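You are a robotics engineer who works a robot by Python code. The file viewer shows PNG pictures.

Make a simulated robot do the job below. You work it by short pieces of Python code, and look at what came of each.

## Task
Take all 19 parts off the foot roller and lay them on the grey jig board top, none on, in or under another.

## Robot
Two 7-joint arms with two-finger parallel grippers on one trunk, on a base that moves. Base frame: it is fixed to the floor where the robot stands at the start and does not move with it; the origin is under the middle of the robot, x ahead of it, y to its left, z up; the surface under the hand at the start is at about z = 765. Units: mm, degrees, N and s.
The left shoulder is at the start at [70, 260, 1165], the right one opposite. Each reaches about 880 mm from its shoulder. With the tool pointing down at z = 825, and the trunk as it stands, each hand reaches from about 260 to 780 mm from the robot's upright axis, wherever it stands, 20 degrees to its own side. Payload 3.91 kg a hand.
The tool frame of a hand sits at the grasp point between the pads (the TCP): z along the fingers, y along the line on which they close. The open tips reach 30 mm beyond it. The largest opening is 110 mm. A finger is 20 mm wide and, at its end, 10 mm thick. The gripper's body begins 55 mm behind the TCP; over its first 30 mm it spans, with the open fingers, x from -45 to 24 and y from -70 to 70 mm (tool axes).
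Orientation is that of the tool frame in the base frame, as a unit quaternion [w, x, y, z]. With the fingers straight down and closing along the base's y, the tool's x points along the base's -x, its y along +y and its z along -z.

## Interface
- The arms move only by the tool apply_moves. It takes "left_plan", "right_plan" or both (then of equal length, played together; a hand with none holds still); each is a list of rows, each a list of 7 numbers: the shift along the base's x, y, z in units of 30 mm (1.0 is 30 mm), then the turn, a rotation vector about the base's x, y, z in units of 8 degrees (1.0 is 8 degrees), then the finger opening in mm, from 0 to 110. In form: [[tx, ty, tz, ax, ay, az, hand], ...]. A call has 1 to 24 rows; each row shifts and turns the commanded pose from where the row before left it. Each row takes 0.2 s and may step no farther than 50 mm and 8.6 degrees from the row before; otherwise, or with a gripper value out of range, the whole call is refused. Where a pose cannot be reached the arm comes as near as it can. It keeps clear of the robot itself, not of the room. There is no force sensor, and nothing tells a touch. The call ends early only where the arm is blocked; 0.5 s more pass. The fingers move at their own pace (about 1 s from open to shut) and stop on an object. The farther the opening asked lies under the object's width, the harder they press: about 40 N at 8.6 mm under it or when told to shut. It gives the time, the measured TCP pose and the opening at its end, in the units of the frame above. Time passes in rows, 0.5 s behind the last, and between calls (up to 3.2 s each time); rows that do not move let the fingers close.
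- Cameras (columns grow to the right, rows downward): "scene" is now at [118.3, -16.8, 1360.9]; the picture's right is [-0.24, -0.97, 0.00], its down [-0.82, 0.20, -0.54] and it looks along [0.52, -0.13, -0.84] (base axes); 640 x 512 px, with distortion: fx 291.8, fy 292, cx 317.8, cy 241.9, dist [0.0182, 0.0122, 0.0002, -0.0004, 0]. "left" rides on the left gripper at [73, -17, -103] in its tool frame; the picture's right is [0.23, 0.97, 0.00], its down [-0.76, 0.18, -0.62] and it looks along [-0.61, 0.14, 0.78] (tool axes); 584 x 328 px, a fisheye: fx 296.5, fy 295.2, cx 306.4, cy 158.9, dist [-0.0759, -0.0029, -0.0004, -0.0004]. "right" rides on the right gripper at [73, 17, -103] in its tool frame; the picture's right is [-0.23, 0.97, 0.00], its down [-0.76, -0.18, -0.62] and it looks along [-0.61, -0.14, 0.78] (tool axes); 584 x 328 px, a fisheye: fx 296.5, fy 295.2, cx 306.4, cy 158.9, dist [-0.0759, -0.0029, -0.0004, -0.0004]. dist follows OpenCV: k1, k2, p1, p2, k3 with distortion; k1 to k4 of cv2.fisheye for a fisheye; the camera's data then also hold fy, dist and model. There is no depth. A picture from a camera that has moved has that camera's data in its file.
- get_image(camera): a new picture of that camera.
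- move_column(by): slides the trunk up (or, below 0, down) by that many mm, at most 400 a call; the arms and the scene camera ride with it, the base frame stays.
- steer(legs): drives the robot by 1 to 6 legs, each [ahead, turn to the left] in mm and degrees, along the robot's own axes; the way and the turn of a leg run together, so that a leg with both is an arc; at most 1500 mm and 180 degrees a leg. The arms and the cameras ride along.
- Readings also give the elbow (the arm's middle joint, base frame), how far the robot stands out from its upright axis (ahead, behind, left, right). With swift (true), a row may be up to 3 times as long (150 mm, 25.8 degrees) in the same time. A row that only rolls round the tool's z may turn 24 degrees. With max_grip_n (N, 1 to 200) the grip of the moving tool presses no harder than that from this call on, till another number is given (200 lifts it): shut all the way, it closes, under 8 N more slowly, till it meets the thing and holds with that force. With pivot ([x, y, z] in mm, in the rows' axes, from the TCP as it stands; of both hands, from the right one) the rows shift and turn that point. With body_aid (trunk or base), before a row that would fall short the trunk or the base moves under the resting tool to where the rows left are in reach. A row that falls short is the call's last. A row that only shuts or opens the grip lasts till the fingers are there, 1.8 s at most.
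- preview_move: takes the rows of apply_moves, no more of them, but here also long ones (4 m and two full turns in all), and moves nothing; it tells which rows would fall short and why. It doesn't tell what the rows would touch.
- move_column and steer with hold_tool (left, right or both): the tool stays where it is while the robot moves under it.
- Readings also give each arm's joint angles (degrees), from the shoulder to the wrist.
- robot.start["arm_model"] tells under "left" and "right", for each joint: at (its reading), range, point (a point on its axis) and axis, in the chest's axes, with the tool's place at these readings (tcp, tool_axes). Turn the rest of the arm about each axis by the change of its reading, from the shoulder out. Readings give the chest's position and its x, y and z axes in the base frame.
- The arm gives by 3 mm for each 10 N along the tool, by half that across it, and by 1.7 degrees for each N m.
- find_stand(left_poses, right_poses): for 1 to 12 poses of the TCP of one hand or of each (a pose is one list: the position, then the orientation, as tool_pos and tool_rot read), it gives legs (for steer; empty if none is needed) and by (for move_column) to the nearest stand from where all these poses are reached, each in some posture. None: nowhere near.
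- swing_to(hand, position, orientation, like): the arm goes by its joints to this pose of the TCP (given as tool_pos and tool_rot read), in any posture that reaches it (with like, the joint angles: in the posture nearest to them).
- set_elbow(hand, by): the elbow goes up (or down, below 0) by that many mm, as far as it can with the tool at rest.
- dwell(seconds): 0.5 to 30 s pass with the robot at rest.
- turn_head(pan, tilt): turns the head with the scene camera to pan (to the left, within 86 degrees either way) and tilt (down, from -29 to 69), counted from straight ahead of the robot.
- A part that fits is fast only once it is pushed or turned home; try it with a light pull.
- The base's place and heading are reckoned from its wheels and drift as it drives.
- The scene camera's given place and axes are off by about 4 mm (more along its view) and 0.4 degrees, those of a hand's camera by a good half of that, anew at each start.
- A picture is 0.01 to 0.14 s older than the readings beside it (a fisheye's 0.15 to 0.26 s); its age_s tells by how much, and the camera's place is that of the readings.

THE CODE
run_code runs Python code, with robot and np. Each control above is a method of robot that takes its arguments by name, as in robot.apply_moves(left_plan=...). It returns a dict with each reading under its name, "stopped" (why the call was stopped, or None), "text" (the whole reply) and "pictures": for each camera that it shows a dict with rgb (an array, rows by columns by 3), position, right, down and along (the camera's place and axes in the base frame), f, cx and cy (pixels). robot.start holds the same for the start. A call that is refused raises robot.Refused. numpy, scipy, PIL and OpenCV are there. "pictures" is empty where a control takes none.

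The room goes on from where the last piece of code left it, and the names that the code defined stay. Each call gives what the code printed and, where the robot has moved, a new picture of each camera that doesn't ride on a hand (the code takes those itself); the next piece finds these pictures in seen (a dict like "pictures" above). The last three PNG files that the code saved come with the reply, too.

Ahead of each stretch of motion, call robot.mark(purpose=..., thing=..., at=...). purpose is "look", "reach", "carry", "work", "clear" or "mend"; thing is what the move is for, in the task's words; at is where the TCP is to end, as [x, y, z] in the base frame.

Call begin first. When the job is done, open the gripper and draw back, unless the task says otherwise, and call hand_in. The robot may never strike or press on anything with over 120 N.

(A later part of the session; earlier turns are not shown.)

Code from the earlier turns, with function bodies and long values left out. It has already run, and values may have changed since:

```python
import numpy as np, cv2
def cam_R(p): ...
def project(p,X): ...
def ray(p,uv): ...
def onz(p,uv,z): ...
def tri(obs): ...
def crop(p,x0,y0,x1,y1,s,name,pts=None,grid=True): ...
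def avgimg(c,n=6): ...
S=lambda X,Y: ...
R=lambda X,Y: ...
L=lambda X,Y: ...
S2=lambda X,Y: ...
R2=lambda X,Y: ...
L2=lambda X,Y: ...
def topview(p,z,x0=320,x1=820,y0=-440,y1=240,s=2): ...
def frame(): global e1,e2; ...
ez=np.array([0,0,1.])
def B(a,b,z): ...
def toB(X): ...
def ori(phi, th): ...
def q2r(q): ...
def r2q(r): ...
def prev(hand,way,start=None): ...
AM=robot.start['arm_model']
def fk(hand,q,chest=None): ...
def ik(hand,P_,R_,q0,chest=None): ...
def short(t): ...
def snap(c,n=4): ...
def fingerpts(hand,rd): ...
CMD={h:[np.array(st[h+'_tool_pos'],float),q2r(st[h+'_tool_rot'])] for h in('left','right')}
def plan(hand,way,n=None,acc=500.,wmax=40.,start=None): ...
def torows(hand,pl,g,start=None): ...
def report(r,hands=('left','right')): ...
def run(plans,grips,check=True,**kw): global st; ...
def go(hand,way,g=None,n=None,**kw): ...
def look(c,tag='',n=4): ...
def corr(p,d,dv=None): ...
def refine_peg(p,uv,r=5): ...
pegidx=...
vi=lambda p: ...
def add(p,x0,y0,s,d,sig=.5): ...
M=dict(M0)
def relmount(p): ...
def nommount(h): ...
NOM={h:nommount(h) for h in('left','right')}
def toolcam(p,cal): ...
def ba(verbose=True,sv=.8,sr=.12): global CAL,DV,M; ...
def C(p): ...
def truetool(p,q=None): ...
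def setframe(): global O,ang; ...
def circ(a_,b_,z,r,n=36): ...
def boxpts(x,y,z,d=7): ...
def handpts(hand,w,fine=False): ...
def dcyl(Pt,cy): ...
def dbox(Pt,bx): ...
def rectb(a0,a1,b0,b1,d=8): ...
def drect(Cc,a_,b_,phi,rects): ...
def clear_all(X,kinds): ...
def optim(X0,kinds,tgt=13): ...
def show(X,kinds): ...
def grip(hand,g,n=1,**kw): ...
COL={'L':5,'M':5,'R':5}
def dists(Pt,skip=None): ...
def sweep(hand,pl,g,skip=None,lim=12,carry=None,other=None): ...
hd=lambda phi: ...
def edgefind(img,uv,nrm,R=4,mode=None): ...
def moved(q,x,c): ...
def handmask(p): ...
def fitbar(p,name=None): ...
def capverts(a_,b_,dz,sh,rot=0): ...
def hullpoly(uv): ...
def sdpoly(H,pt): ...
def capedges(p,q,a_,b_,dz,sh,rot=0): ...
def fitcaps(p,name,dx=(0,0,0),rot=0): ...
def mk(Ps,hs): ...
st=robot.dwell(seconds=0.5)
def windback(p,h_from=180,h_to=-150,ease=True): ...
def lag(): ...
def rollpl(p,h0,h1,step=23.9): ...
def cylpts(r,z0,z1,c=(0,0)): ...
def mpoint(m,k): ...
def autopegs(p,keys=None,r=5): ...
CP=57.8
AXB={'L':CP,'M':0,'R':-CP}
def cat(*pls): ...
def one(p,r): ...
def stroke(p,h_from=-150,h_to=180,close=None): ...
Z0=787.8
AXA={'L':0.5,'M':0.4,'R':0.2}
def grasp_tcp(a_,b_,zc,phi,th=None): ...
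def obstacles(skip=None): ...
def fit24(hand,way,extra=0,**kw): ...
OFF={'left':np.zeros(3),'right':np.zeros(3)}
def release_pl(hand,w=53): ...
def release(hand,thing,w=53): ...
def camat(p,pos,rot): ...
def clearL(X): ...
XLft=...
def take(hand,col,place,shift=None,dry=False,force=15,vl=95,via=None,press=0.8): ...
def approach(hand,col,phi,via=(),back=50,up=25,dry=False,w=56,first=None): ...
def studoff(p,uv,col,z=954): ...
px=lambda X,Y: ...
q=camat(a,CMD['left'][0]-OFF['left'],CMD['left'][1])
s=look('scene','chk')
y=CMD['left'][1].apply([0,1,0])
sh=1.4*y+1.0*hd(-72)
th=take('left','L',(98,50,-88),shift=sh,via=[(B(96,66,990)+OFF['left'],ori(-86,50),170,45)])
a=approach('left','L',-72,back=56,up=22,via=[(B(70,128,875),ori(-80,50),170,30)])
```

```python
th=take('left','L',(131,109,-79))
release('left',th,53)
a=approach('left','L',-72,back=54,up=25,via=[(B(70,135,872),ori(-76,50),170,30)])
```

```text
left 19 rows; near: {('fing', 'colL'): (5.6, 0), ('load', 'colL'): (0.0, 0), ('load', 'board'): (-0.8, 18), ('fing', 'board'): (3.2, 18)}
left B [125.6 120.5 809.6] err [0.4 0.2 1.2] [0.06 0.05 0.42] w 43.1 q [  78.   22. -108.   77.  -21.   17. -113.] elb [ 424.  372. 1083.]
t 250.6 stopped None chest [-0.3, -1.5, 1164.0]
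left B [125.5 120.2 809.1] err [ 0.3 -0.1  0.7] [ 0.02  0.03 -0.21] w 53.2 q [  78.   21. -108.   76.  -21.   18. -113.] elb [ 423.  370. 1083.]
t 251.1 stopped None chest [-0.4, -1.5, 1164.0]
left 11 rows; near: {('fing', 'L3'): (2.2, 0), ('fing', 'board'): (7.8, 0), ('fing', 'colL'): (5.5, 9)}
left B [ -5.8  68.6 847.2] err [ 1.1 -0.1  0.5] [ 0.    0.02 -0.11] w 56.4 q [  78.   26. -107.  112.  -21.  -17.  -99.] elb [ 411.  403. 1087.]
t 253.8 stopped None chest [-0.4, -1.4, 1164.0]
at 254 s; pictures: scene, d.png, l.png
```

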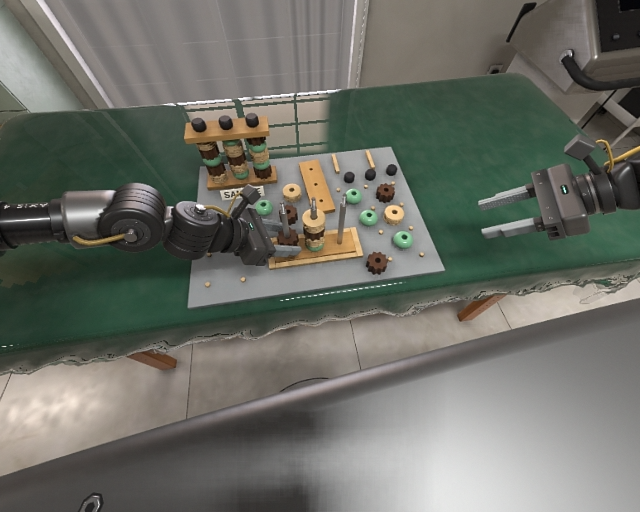

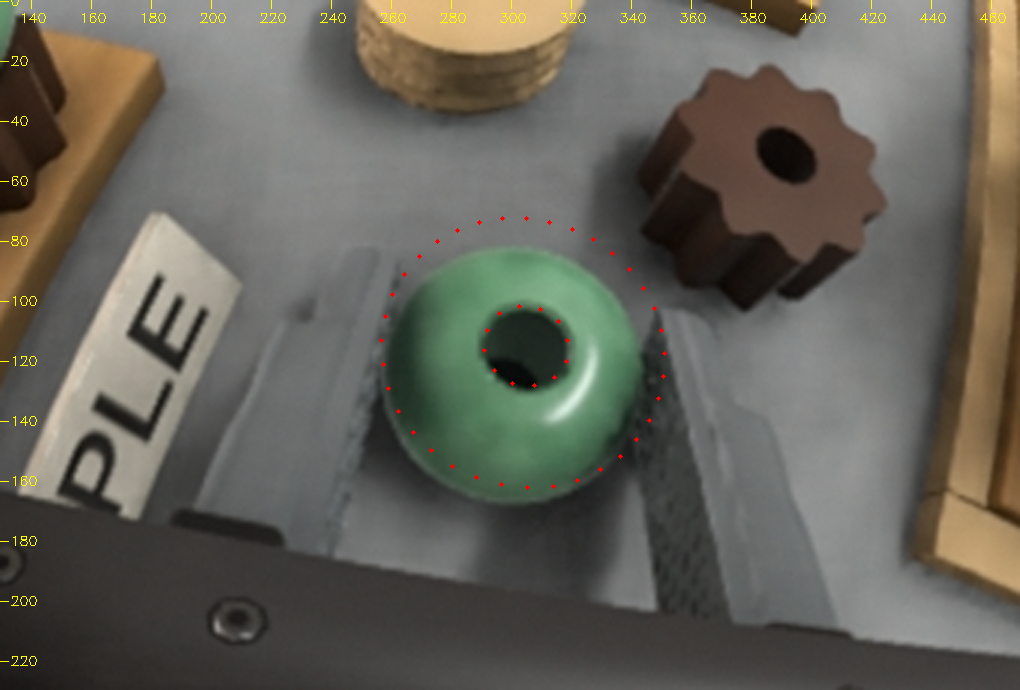

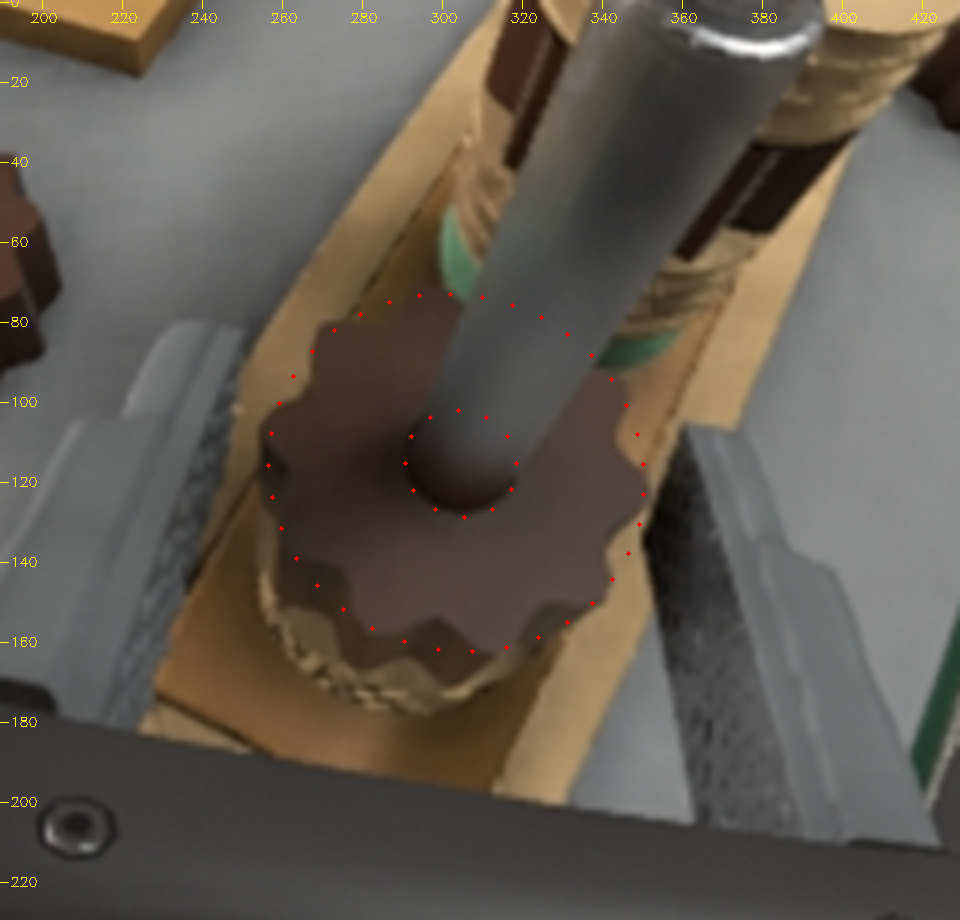

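```python
th=take('left','L',(133,177,-48))
release('left',th,54)
a=approach('left','L',-72,back=44,up=34,via=[(B(55,150,868),ori(-64,50),170,30)])
```

```text
left 21 rows; near: {('fing', 'colL'): (5.6, 0), ('load', 'colL'): (0.0, 0), ('load', 'board'): (-0.8, 20), ('fing', 'board'): (3.2, 20), ('fing', 'peg'): (8.5, 20)}
left B [122.3 185.4 810.5] err [1.6 0.2 2.1] [-0.08  0.12 -0.25] w 45.2 q [  76.   33. -107.   96.  -15.  -15.  -95.] elb [ 390.  440. 1075.]
t 259.5 stopped None chest [0.2, -0.3, 1163.2]
left B [122.1 186.  809.4] err [1.4 0.9 1. ] [-0.08  0.12 -0.25] w 54.3 q [  76.   33. -107.   96.  -15.  -15.  -95.] elb [ 390.  440. 1075.]
t 260.1 stopped None chest [0.1, -0.3, 1163.2]
left 11 rows; near: {('fing', 'L2'): (2.6, 0), ('fing', 'board'): (8.0, 0), ('fing', 'colL'): (5.5, 9), ('fing', 'nest'): (4.0, 10)}
left B [ -6.2  68.7 821.1] err [0.7 0.  2.4] [ 0.19 -0.34  0.25] w 56.1 q [  76.   26. -108.  110.  -18.  -17. -103.] elb [ 410.  401. 1069.]
t 262.8 stopped None chest [0.5, 0.9, 1166.1]
at 263 s; pictures: scene, d.png, l.png
```

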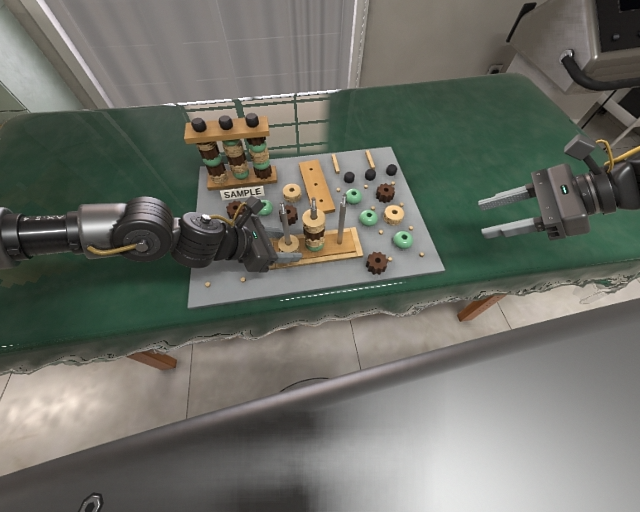

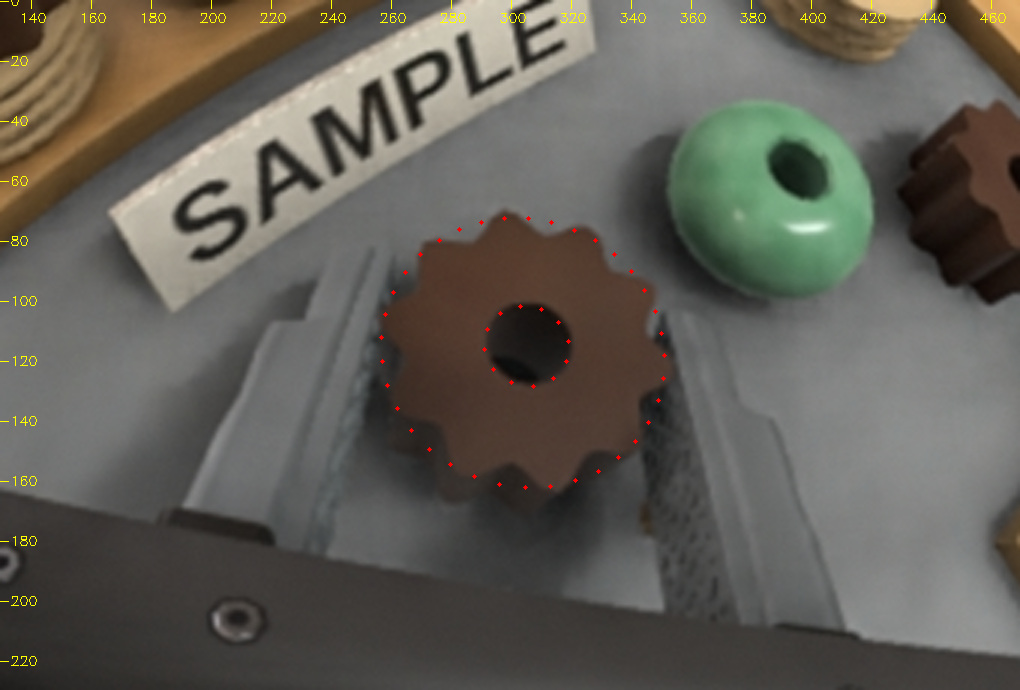

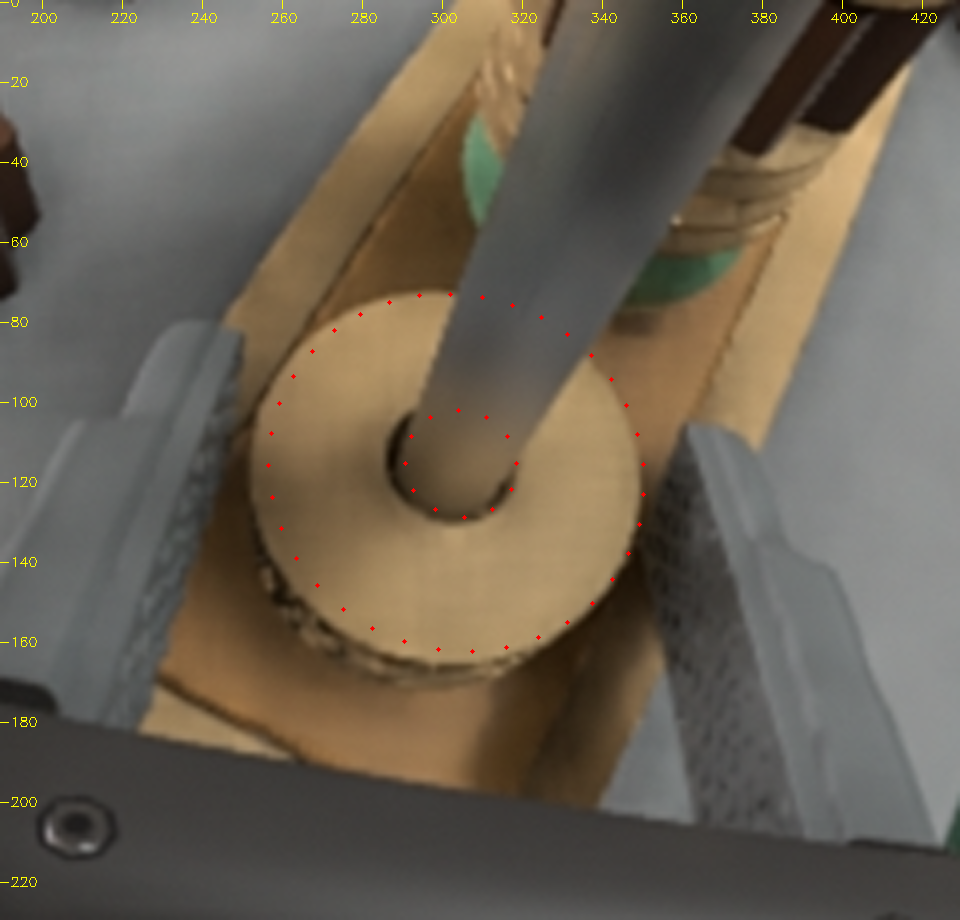

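```python
th=take('left','L',(138,240,-60))
release('left',th,54)
def handpts(hand,w,fine=False):
    F=[];d=3 if fine else 9
    for s in(-1,1):
        F.append(boxpts((-10,10),(w/2,w/2+10),(5,30),d)*[1,s,1]);F.append(boxpts((-10,10),(w/2,w/2+15),(-60,5),d)*[1,s,1])
    d=5 if fine else 16
    Bd=[boxpts((-45,24),(-66,66),(-85,-55),d),boxpts((-48,30),(-66,66),(-125,-85),d+4),boxpts((-45,45),(-45,45),(-230,-125),d+10)]
    t,A=NOM[hand];Bd.append(boxpts((-17,17),(-17,17),(-45,4),d)@A+t)
    return np.vstack(F),np.vstack(Bd)
for phi in(-16,-20,-24):
    print(phi);pl,gr=approach('left','M',phi,back=62,up=14,w=54,via=[(B(10,190,900),ori(-48,50),200,60),(B(-88,85,918),ori(phi-8,50),190,35)],dry=True)
    g,Rg=pl[0][-1],pl[1][len(pl[0])-1]
    for k in(3,0):
        gk=g-28*(3-k)*ez;top=g.copy();top[2]=1007
        print('  ',k,short(prev('left',[(pl[0][i],pl[1][i]) for i in list(range(2,len(pl[0])-1,2))]+[(g,Rg),(gk,Rg),(top,Rg),(B(-10,150,985),ori(-40,50)),grasp_tcp(1,199,792,-44)])))
```

```text
left 24 rows; near: {('fing', 'nest'): (4.0, 0), ('load', 'board'): (-0.8, 23), ('load', 'nest'): (0.0, 0), ('fing', 'board'): (3.2, 23)}
left B [129.2 250.  809.3] err [1.2 0.3 0.9] [ 0.05  0.07 -0.16] w 45.4 q [  78.   38. -108.   88.  -16.    7. -107.] elb [ 375.  473. 1092.]
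t 269.0 stopped None chest [-0.4, 0.1, 1164.6]
left B [130.3 250.6 810. ] err [2.3 0.8 1.6] [-0.02  0.05  0.01] w 54.3 q [  78.   38. -108.   88.  -16.    7. -107.] elb [ 375.  473. 1092.]
t 270.3 stopped None chest [-0.6, 0.0, 1164.6]
-16
left 17 rows; near: {('fing', 'L1'): (2.6, 0), ('fing', 'board'): (7.5, 0), ('fing', 'colM'): (4.9, 16), ('fing', 'axleL'): (7.5, 16)}
left hand would fall short: row 10, 11 (row 10: joint 2, 4, 5 at its end (1 is at the shoulder); short by 12.0 mm and 2.0 degrees; another posture of the arm reaches the last pose; with body_aid the robot looks for a place from which the rows are in reach)
   3 row 5, 6, 7 (row 5: joint 2, 5 at its end (1 is at the shoulder); short by 38.0 mm and 6.0 degrees; another po
   0 row 5, 6, 7 (row 5: joint 2, 5 at its end (1 is at the shoulder); short by 38.0 mm and 6.0 degrees; another po
-20
left 16 rows; near: {('fing', 'L1'): (2.6, 0), ('fing', 'board'): (8.0, 0), ('fing', 'colM'): (4.9, 15), ('fing', 'axleL'): (6.2, 15)}
left hand would fall short: row 10 (row 10: joint 2, 5 at its end (1 is at the shoulder); short by 13.0 mm and 2.0 degrees; another posture of the arm reaches the last pose; with body_aid the robot looks for a place from which the rows are in reach)
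   3 row 5 (row 5: joint 2, 5 at its end (1 is at the shoulder); short by 40.0 mm and 6.0 degrees; another posture 
   0 row 5 (row 5: joint 2, 5 at its end (1 is at the shoulder); short by 40.0 mm and 6.0 degrees; another posture 
-24
left 16 rows; near: {('fing', 'L1'): (2.6, 0), ('fing', 'board'): (8.0, 0), ('fing', 'axleL'): (4.6, 13), ('fing', 'colM'): (4.8, 14)}
every row is in reach
   3 row 5 (row 5: joint 2, 5 at its end (1 is at the shoulder); short by 11.0 mm and 2.0 degrees; another posture 
   0 row 5 (row 5: joint 2, 5 at its end (1 is at the shoulder); short by 11.0 mm and 2.0 degrees; another posture
at 270 s; pictures: scene, d.png
```

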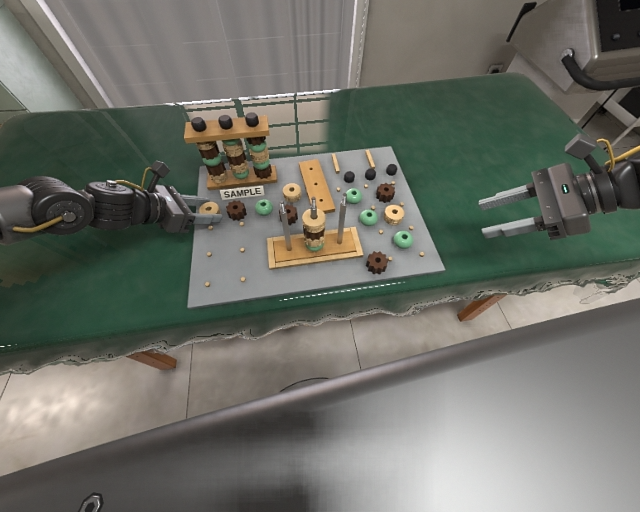

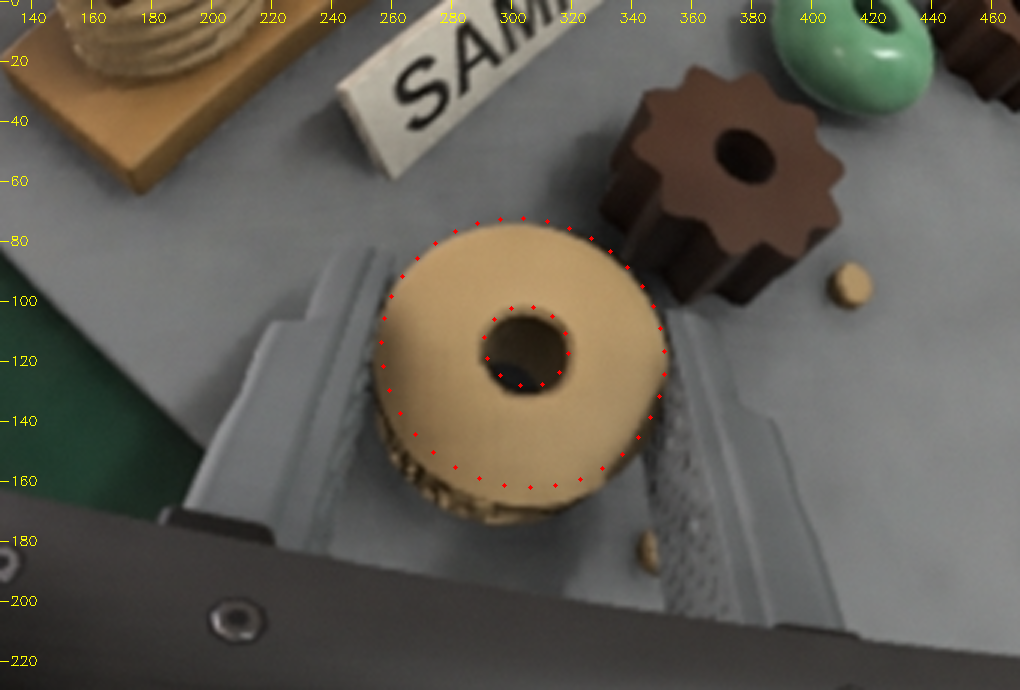

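```python
def cyc(phi,k,pl_from,pl_to,hv=-40):
    g,Rg=grasp_tcp(0.4,0,Z0+28*k+14,phi);top=g.copy();top[2]=1007;zv=max(g[2]+16,862)
    return [(B(-30,150,zv),ori(-48,50)),(B(-75,75,zv),ori(hv,50)),(g-58*hd(phi)+(zv-g[2])*ez,Rg),(g,Rg),(top,Rg),(B(*(np.array(pl_to[:2])*.7),985),ori(-40,50)),grasp_tcp(*pl_to[:2],792,pl_to[2])]
lo,hi=np.array(AM['left']['range']).T
for dz in(0,60,110,160):
  for phi in(-18,-22):
    out=[]
    for k,to in zip((3,2,1,0),XLft[5:]):
        way=cyc(phi,k,None,to);out.append(short(prev('left',[(p-dz*ez,r) for p,r in way]))[:50])
    q=np.array(st['left_joint angles']);mm=[]
    for p,r in cyc(phi,0,None,XLft[8]):
        q,e=ik('left',p-dz*ez,r,q);mm.append((round(np.minimum(q-lo,hi-q).min()),round(e)))
    print(dz,phi,out,mm)
```

```text
0 -18 ['row 3 (row 3: joint 2, 5 at its end (1 is at the s', 'row 3 (row 3: joint 2, 5 at its end (1 is at the s', 'row 3 (row 3: joint 2, 5 at its end (1 is at the s', 'row 3 (row 3: joint 2, 5 at its end (1 is at the s'] [(14, 0), (10, 0), (16, 0), (29, 0), (2, 0), (0, 30), (11, 0)]
0 -22 ['row 3 (row 3: joint 2, 5 at its end (1 is at the s', 'row 3 (row 3: joint 2, 5 at its end (1 is at the s', 'row 3 (row 3: joint 2, 5 at its end (1 is at the s', 'row 3 (row 3: joint 2, 5 at its end (1 is at the s'] [(14, 0), (10, 0), (0, 6), (11, 0), (10, 0), (0, 0), (11, 0)]
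60 -18 ['row 3 (row 3: joint 2, 5 at its end (1 is at the s', "row 5, 6, 7 (row 5: the arm would meet the robot's", 'row 6, 7 (row 6: joint 7 at its end (1 is at the s', 'row 6, 7 (row 6: joint 7 at its end (1 is at the s'] [(21, 0), (18, 0), (23, 0), (30, 0), (11, 0), (0, 23), (13, 0)]
60 -22 ['row 3 (row 3: joint 2, 5 at its end (1 is at the s', "row 5, 6, 7 (row 5: the arm would meet the robot's", 'row 6, 7 (row 6: joint 7 at its end (1 is at the s', 'row 6, 7 (row 6: joint 7 at its end (1 is at the s'] [(21, 0), (18, 0), (24, 0), (31, 0), (13, 0), (0, 23), (13, 0)]
110 -18 ["row 6, 7 (row 6: the arm would meet the robot's bo", 'row 6, 7 (row 6: joint 7 at its end (1 is at the s', 'row 6, 7 (row 6: joint 7 at its end (1 is at the s', 'row 6, 7 (row 6: joint 7 at its end (1 is at the s'] [(28, 0), (25, 0), (23, 0), (28, 0), (18, 0), (0, 28), (14, 0)]
110 -22 ["row 6, 7 (row 6: the arm would meet the robot's bo", 'row 6, 7 (row 6: joint 7 at its end (1 is at the s', 'row 6, 7 (row 6: joint 7 at its end (1 is at the s', 'row 6, 7 (row 6: joint 7 at its end (1 is at the s'] [(28, 0), (25, 0), (22, 0), (29, 0), (21, 0), (0, 28), (14, 0)]
160 -18 ["row 6 (row 6: the arm would meet the robot's body;", "row 6 (row 6: the arm would meet the robot's body;", 'row 6 (row 6: joint 7 at its end (1 is at the shou', 'row 6 (row 6: joint 7 at its end (1 is at the shou'] [(36, 0), (33, 0), (17, 0), (27, 0), (25, 0), (15, 0), (33, 0)]
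160 -22 ["row 6 (row 6: the arm would meet the robot's body;", "row 6 (row 6: the arm would meet the robot's body;", "row 6 (row 6: the arm would meet the robot's body;", "row 6 (row 6: the arm would meet the robot's body;"] [(36, 0), (33, 0), (23, 0), (29, 0), (29, 0), (15, 0), (37, 0)]
at 270 s; pictures: scene
```

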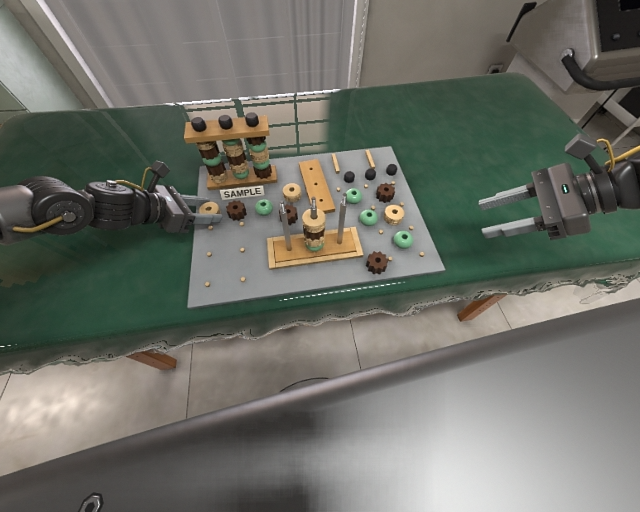

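```python
def cyc2(phi,k,to,entry,hv=-62):
    g,Rg=grasp_tcp(0.4,0,Z0+28*k+14,phi);top=g.copy();top[2]=1007;zv=max(g[2]+16,862);T_=grasp_tcp(*to[:2],792,to[2])
    if entry=='front': w=[(B(-30,150,zv),ori(-55,50)),(B(-68,70,zv),ori(-42,50)),(g-52*hd(phi)+(zv-g[2])*ez,Rg)]
    else: w=[(B(0,130,985),ori(hv,50)),(top-8*ez,Rg)]
    return w+[(g,Rg),(top,Rg),(B(max(to[0]*.5,-15),110,995),ori(hv,50)),(T_[0]+70*ez,ori(min(to[2],-50),50)),T_]
for entry,dz in(('top',0),('top',80),('front',0),('front',110),('front',160)):
  for phi in(-20,-24):
    out=[]
    for ks in((3,2),(2,1),(1,0),(0,)):
        way=[]
        for k in ks: way+=cyc2(phi,k,XLft[8-k],entry)
        out.append(short(prev('left',[(p-dz*ez,r) for p,r in way]))[:60])
    print(entry,dz,phi,out)
```

```text
top 0 -20 ['OK', 'OK', 'OK', 'OK']
top 0 -24 ['OK', 'OK', 'OK', 'OK']
top 80 -20 ['OK', 'OK', 'OK', 'OK']
top 80 -24 ['OK', 'OK', 'OK', 'OK']
front 0 -20 ['row 3, 11 (row 3: joint 2, 5 at its end (1 is at the shoulde', 'row 3, 11 (row 3: joint 2, 5 at its end (1 is at the shoulde', 'row 3, 11 (row 3: joint 2, 5 at its end (1 is at the shoulde', 'row 3 (row 3: joint 2, 5 at its end (1 is at the shoulder); ']
front 0 -24 ['OK', 'OK', 'OK', 'OK']
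front 110 -20 ['row 6, 7, 8, 9, 10, 11, 14, 15, 16 (row 6: the arm would mee', 'row 6, 7, 8, 9, 10, 14, 15, 16 (row 6: joint 7 at its end (1', 'row 6, 7, 8, 9, 10, 14, 15, 16 (row 6: joint 7 at its end (1', 'row 6, 7, 8 (row 6: joint 7 at its end (1 is at the shoulder']
front 110 -24 ["row 14, 15, 16 (row 14: the arm would meet the robot's body;", 'row 6, 7, 8, 9, 10, 14, 15, 16 (row 6: the arm would meet th', 'row 6, 7, 8, 9, 10, 14, 15, 16 (row 6: joint 7 at its end (1', 'row 6, 7, 8 (row 6: joint 7 at its end (1 is at the shoulder']
front 160 -20 ["row 6, 14 (row 6: the arm would meet the robot's body; short", "row 6, 14 (row 6: the arm would meet the robot's body; short", "row 6, 14 (row 6: the arm would meet the robot's body; short", "row 6 (row 6: the arm would meet the robot's body; short by "]
front 160 -24 ["row 6, 14 (row 6: the arm would meet the robot's body; short", "row 6, 14 (row 6: the arm would meet the robot's body; short", "row 6, 14 (row 6: the arm would meet the robot's body; short", "row 6 (row 6: the arm would meet the robot's body; short by "]
at 270 s; pictures: scene
```

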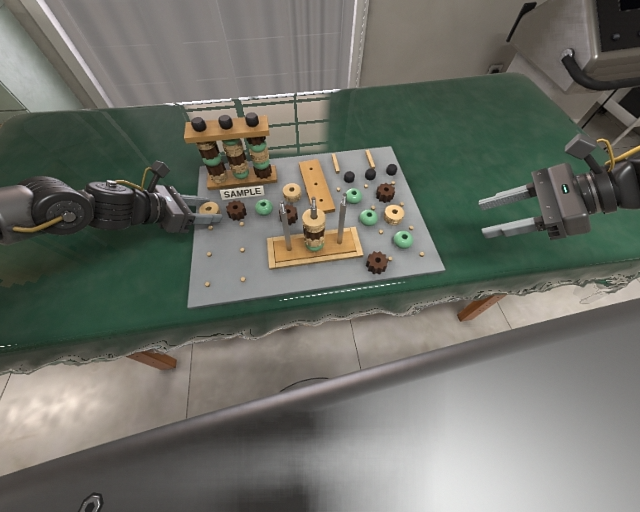

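```python
PHM=-22;AXA['M']=0.0
def overM(first=None,vb=(20,135)):
    g,Rg=grasp_tcp(AXA['M'],0,Z0+14,PHM);g=g+OFF['left'];top=g.copy();top[2]=1014
    p,r_=CMD['left'];h=r_.apply([0,0,1])*[1,1,0]
    return [(p+50*ez-14*h,r_,130,20),(B(*vb,1005),ori(-62,50),200,60),(top,Rg,130,12)],g,Rg
way,g,Rg=overM(vb=(35,150));pz=g.copy();pz[2]=988
pl=fit24('left',way+[(pz,Rg,50,0)]);best=sweep('left',(pl[0]-OFF['left'],pl[1]),54,lim=25)
robot.mark(purpose='reach',thing='roller 4 from the bottom of the middle axle',at=[float(x) for x in g+84*ez])
run({'left':pl},{'left':54},max_grip_n=15)
a=look('left','M over',2)
crop(camat(a,CMD['left'][0]-OFF['left'],CMD['left'][1]),150,0,470,230,4,'l.png',[B(0,b_,z) for b_ in(-CP,0,CP) for z in(954,928)]+circ(0,0,899.8,22.5))
```

```text
left 16 rows; near: {('fing', 'peg'): (14.8, 0), ('fing', 'L2'): (14.6, 0), ('fing', 'L1'): (2.6, 0), ('fing', 'board'): (7.9, 0), ('fing', 'table'): (21.2, 0), ('fing', 'axleR'): (19.4, 15), ('fing', 'axleL'): (21.6, 15), ('fing', 'axleM'): (22.0, 15)}
left B [-13.9   2.8 989. ] err [ 1.9 -0.3  1. ] [0.02 0.13 0.12] w 54.3 q [ 116.  -14. -110.  123.  -72.  -39.   23.] elb [ 398.  138. 1317.]
t 273.9 stopped None chest [0.1, -1.0, 1166.6]
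at 274 s; pictures: scene, l.png
```

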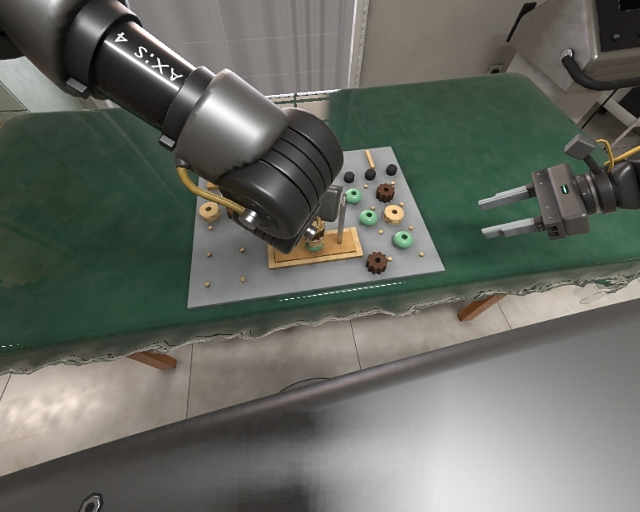

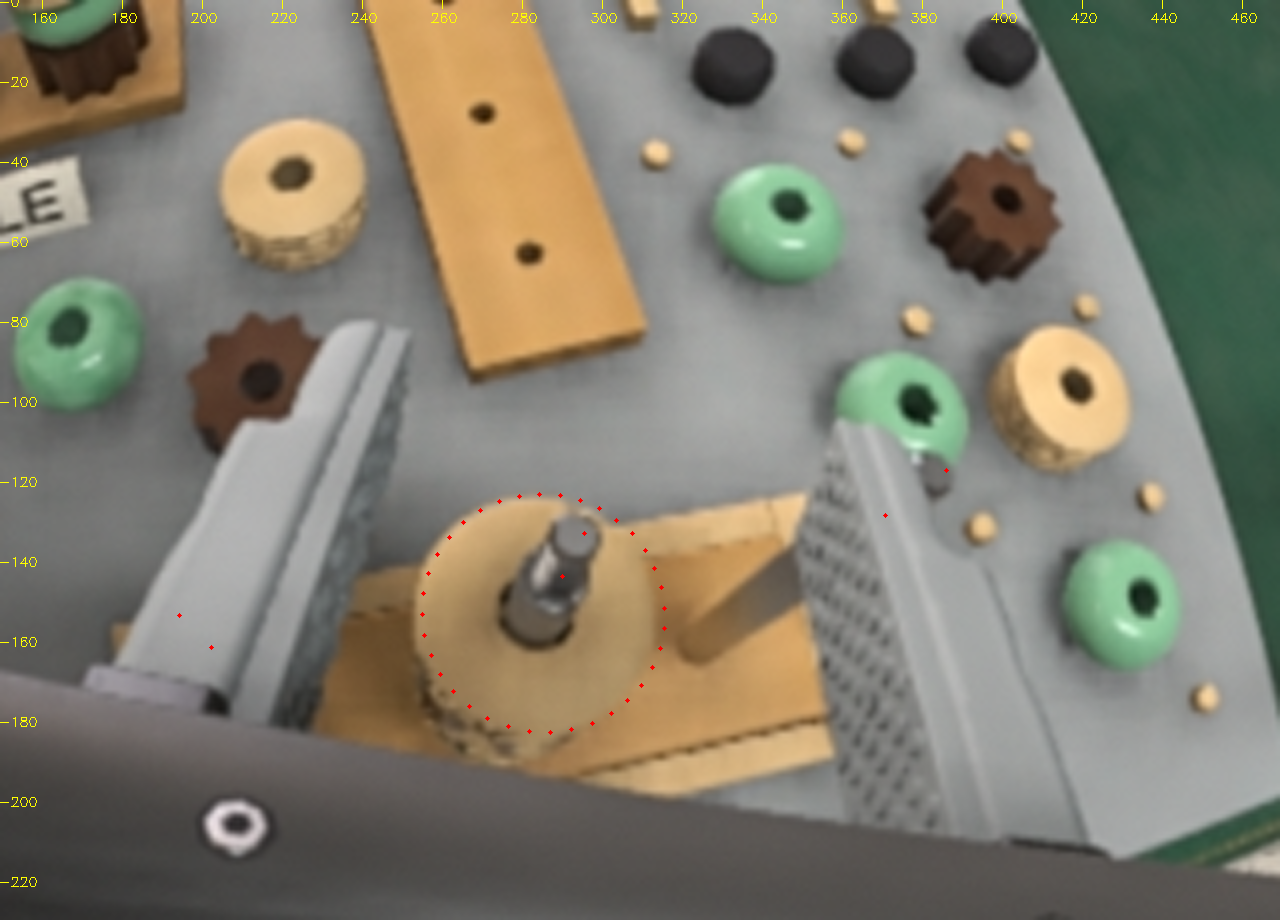

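```python
d=studoff(a,(150+575/4-.5,536/4-.5),'M')
y=Rg.apply([0,1,0]);OFF['left']=OFF['left']+y*d*.85
def gM():
    g,Rg=grasp_tcp(AXA['M'],0,Z0+28*(COL['M']-1)+14,PHM);return g+OFF['left'],Rg
def showM(tag):
    a=look('left',tag,2);z=Z0+28*COL['M']
    crop(camat(a,CMD['left'][0]-OFF['left'],CMD['left'][1]),110,0,450,230,3,'l.png',[B(0,b_,zz) for b_ in(0,CP) for zz in(954,928)]+circ(0,0,z,22.5)+circ(0,0,z,6.5,12));return a
g,Rg=gM();pz=g.copy();pz[2]=975
pl=plan('left',[(pz,Rg,70,6),(g,Rg,80,0)]);best=sweep('left',(pl[0]-OFF['left'],pl[1]),53.5,lim=15)
run({'left':pl},{'left':53.5},max_grip_n=15);a=showM('M4 at')
```

```text
seen minus model: along closing (tool y) -1.27, forward -0.60 B [-1.00e-01  1.40e+00  9.54e+02]
left 7 rows; near: {('fing', 'axleL'): (5.8, 2), ('fing', 'axleR'): (11.8, 1), ('fing', 'colM'): (4.8, 6), ('body', 'axleL'): (12.8, 6)}
left B [-13.5   5.1 902.3] err [ 2.   0.9 -0.4] [-0.06  0.26  0.06] w 54.3 q [ 105.  -18. -120.  118.  -69.  -50.   22.] elb [ 415.  116. 1243.]
t 275.8 stopped None chest [1.5, -0.6, 1167.3]
at 276 s; pictures: scene, l.png
```

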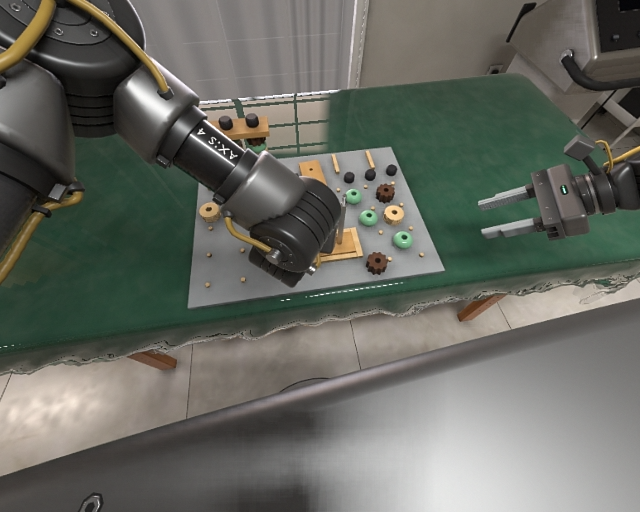

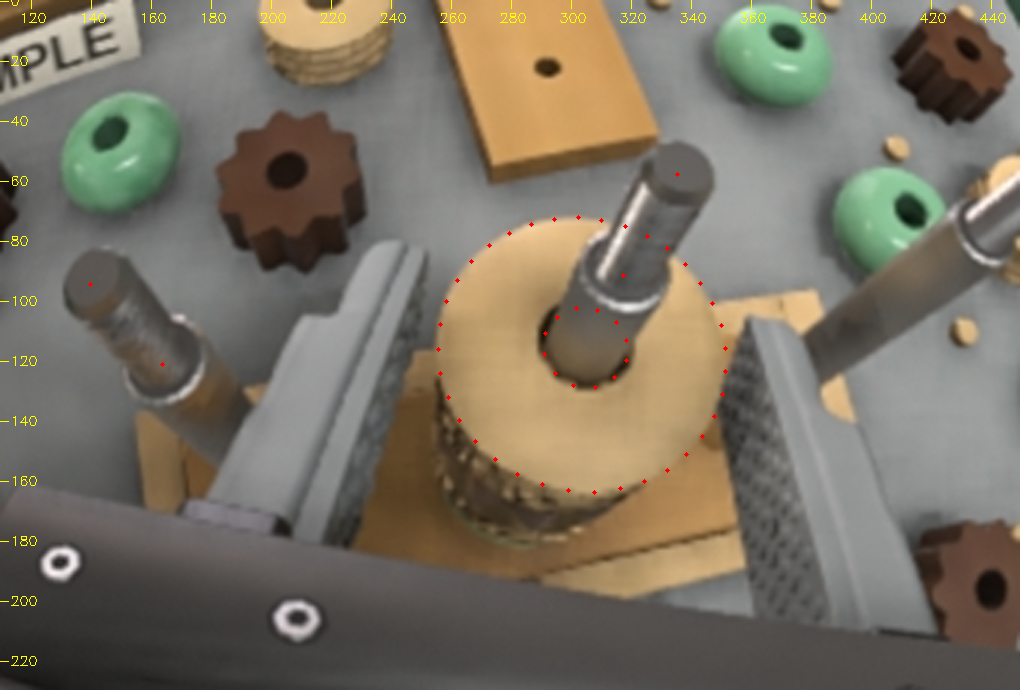

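```python
def toM(vb):
    way,g0,Rg=overM(vb=vb);g,Rg=gM();pz=g.copy();pz[2]=985
    pl=fit24('left',way+[(pz,Rg,70,0),(g,Rg,105,0)]);best=sweep('left',(pl[0]-OFF['left'],pl[1]),54,lim=12)
    bad={k_:v for k_,v in best.items() if v[0]<3.5 and v[1]>0}
    if bad: raise RuntimeError(str(bad))
    robot.mark(purpose='reach',thing=f"roller {COL['M']} from the bottom of the middle axle",at=[float(x) for x in g])
    run({'left':pl},{'left':54},max_grip_n=15);return showM('M at')
th=take('left','M',(70,200,-48),via=[(B(38,120,1008)+OFF['left'],ori(-62,50),170,55)])
release('left',th,54)
s=look('scene','chk');crop(C(s),255,180,375,275,8,'s.png',[B(0,b_,954) for b_ in(-CP,0,CP)]+[mpoint(M,k) for k in('in_nl','in_nr','in_fr','fr_nl','fr_nr','fr_fr','fr_fl')])
```

```text
left 20 rows; near: {('fing', 'axleL'): (5.6, 3), ('fing', 'colM'): (5.7, 0), ('load', 'colM'): (0.0, 0), ('load', 'board'): (-0.8, 19), ('fing', 'board'): (3.2, 19), ('fing', 'peg'): (8.7, 19)}
left B [ 59.6 209.5 810.4] err [1.5 0.4 2. ] [ 0.06  0.05 -0.07] w 44.1 q [  75.   41. -109.  109.  -12.  -22.  -98.] elb [ 362.  487. 1076.]
t 281.3 stopped None chest [-0.2, -0.0, 1163.1]
left B [ 58.6 209.2 810.7] err [0.5 0.2 2.3] [ 0.06  0.05 -0.07] w 54.1 q [  75.   41. -109.  109.  -12.  -22.  -98.] elb [ 361.  486. 1076.]
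t 282.3 stopped None chest [-0.1, -0.1, 1163.1]
at 282 s; pictures: scene, d.png, s.png
```

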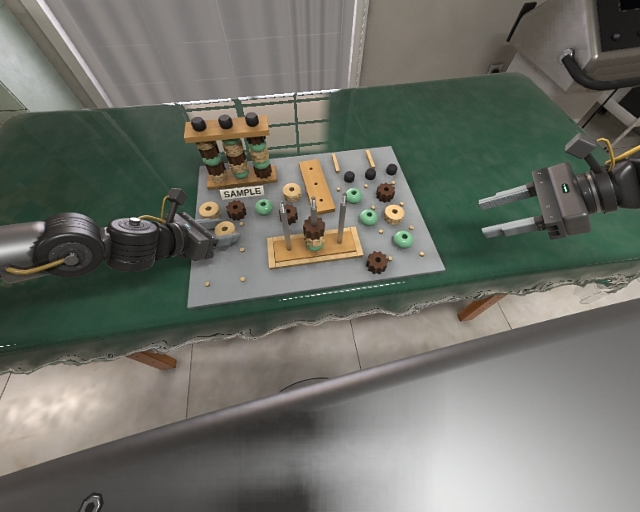

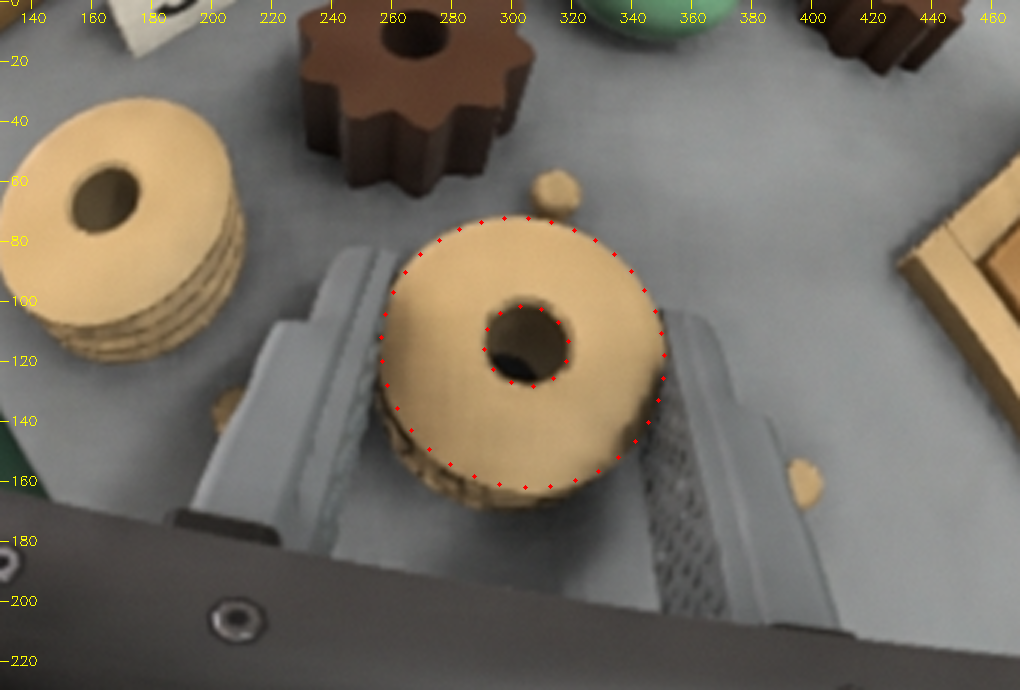

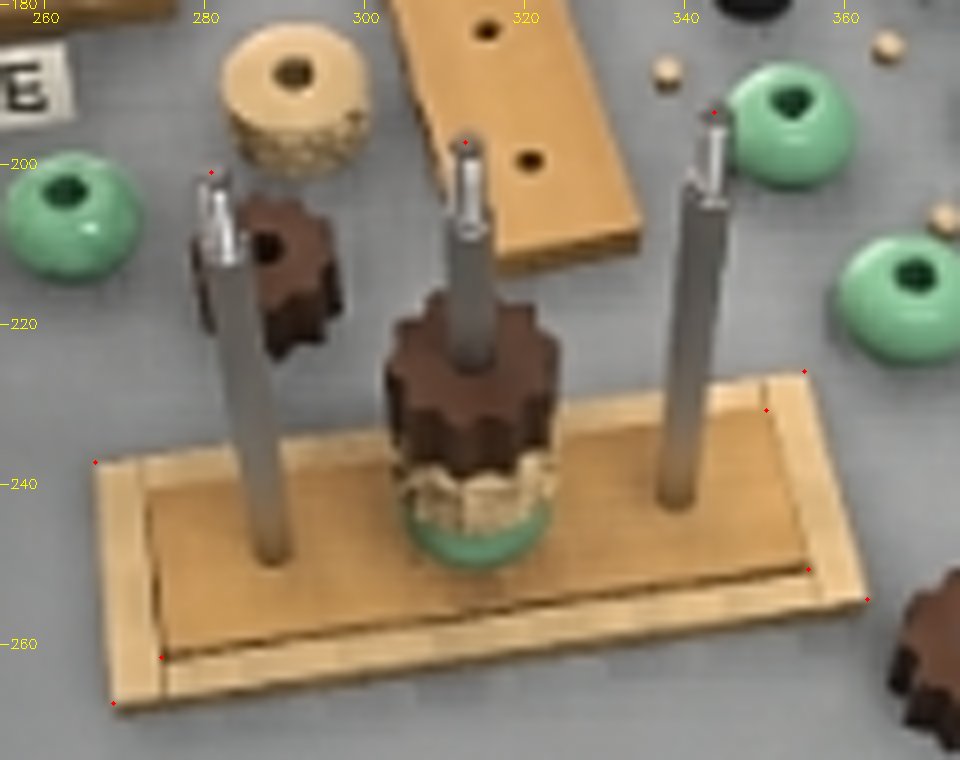

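```python
a=toM((25,135))
```

```text
left 20 rows; near: {('fing', 'peg'): (11.6, 0), ('fing', 'M4'): (3.1, 0), ('fing', 'board'): (7.9, 0), ('fing', 'axleL'): (5.6, 19), ('fing', 'axleR'): (11.6, 19), ('fing', 'colM'): (5.0, 18)}
left B [-13.8   2.4 875.3] err [ 1.4 -1.7  0.6] [ 0.18 -0.06 -0.04] w 54.1 q [ 100.  -18. -122.  115.  -69.  -54.   19.] elb [ 419.  116. 1210.]
t 286.7 stopped None chest [0.0, -0.2, 1165.5]
at 287 s; pictures: scene, l.png
```

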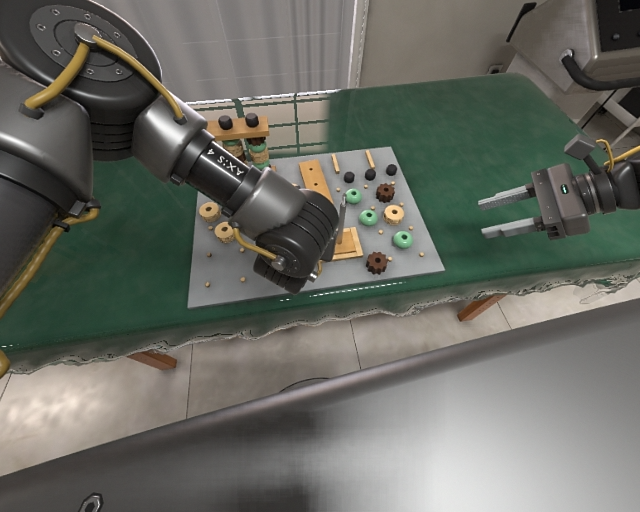

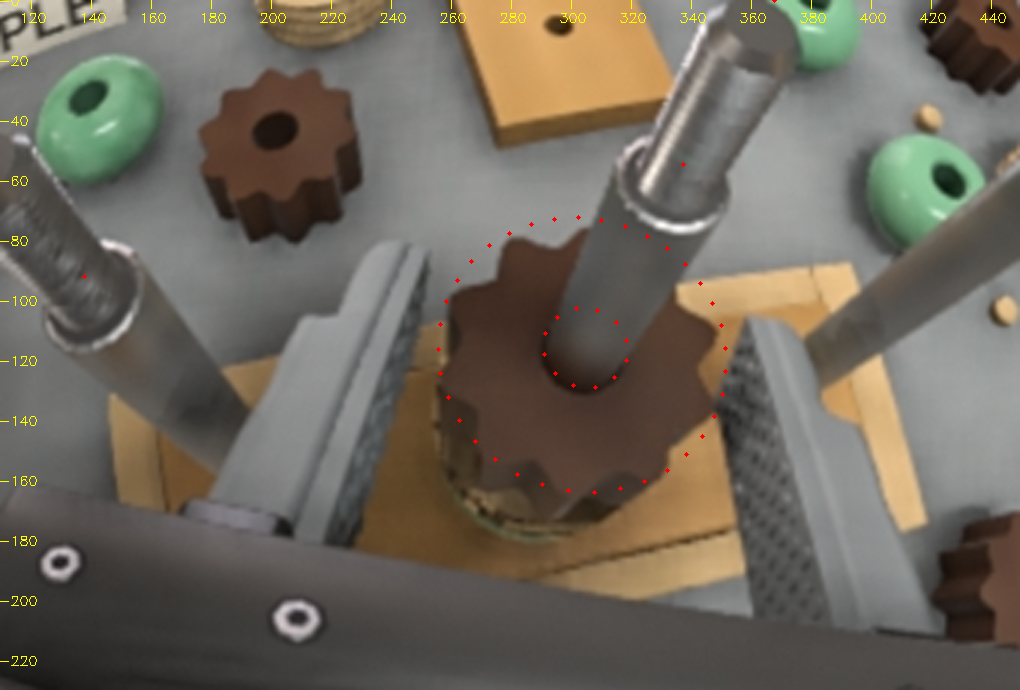

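```python
th=take('left','M',(0,201,-46),via=[(B(5,120,1008)+OFF['left'],ori(-62,50),170,55)])
release('left',th,54)
a=toM((0,135))
```

```text
left 22 rows; near: {('fing', 'axleL'): (5.6, 5), ('fing', 'colM'): (5.7, 0), ('load', 'colM'): (0.0, 0), ('load', 'board'): (-0.8, 21), ('fing', 'board'): (3.2, 21), ('fing', 'peg'): (7.7, 21)}
left B [ -9.7 211.1 809.2] err [2.6 1.2 0.8] [0.1  0.12 0.06] w 44.0 q [  67.   46. -105.  122.  -11.  -34. -102.] elb [ 328.  511. 1051.]
t 292.3 stopped None chest [0.2, 0.2, 1165.8]
left B [-11.9 210.9 809.1] err [0.4 1.2 0.7] [0.1  0.12 0.06] w 54.1 q [  67.   46. -105.  122.  -11.  -34. -102.] elb [ 328.  516. 1048.]
t 292.9 stopped None chest [0.1, 0.2, 1165.8]
left 21 rows; near: {('fing', 'peg'): (10.6, 0), ('fing', 'M3'): (3.1, 0), ('fing', 'board'): (7.9, 0), ('fing', 'axleL'): (5.6, 20), ('fing', 'axleR'): (11.6, 20), ('fing', 'colM'): (5.0, 19)}
left B [-14.    3.8 846.7] err [ 1.4 -0.3 -0. ] [ 0.2   0.04 -0.06] w 54.1 q [  93.  -16. -121.  112.  -71.  -58.   14.] elb [ 429.  130. 1164.]
t 297.6 stopped None chest [-0.8, -1.2, 1160.7]
at 298 s; pictures: scene, d.png, l.png
```

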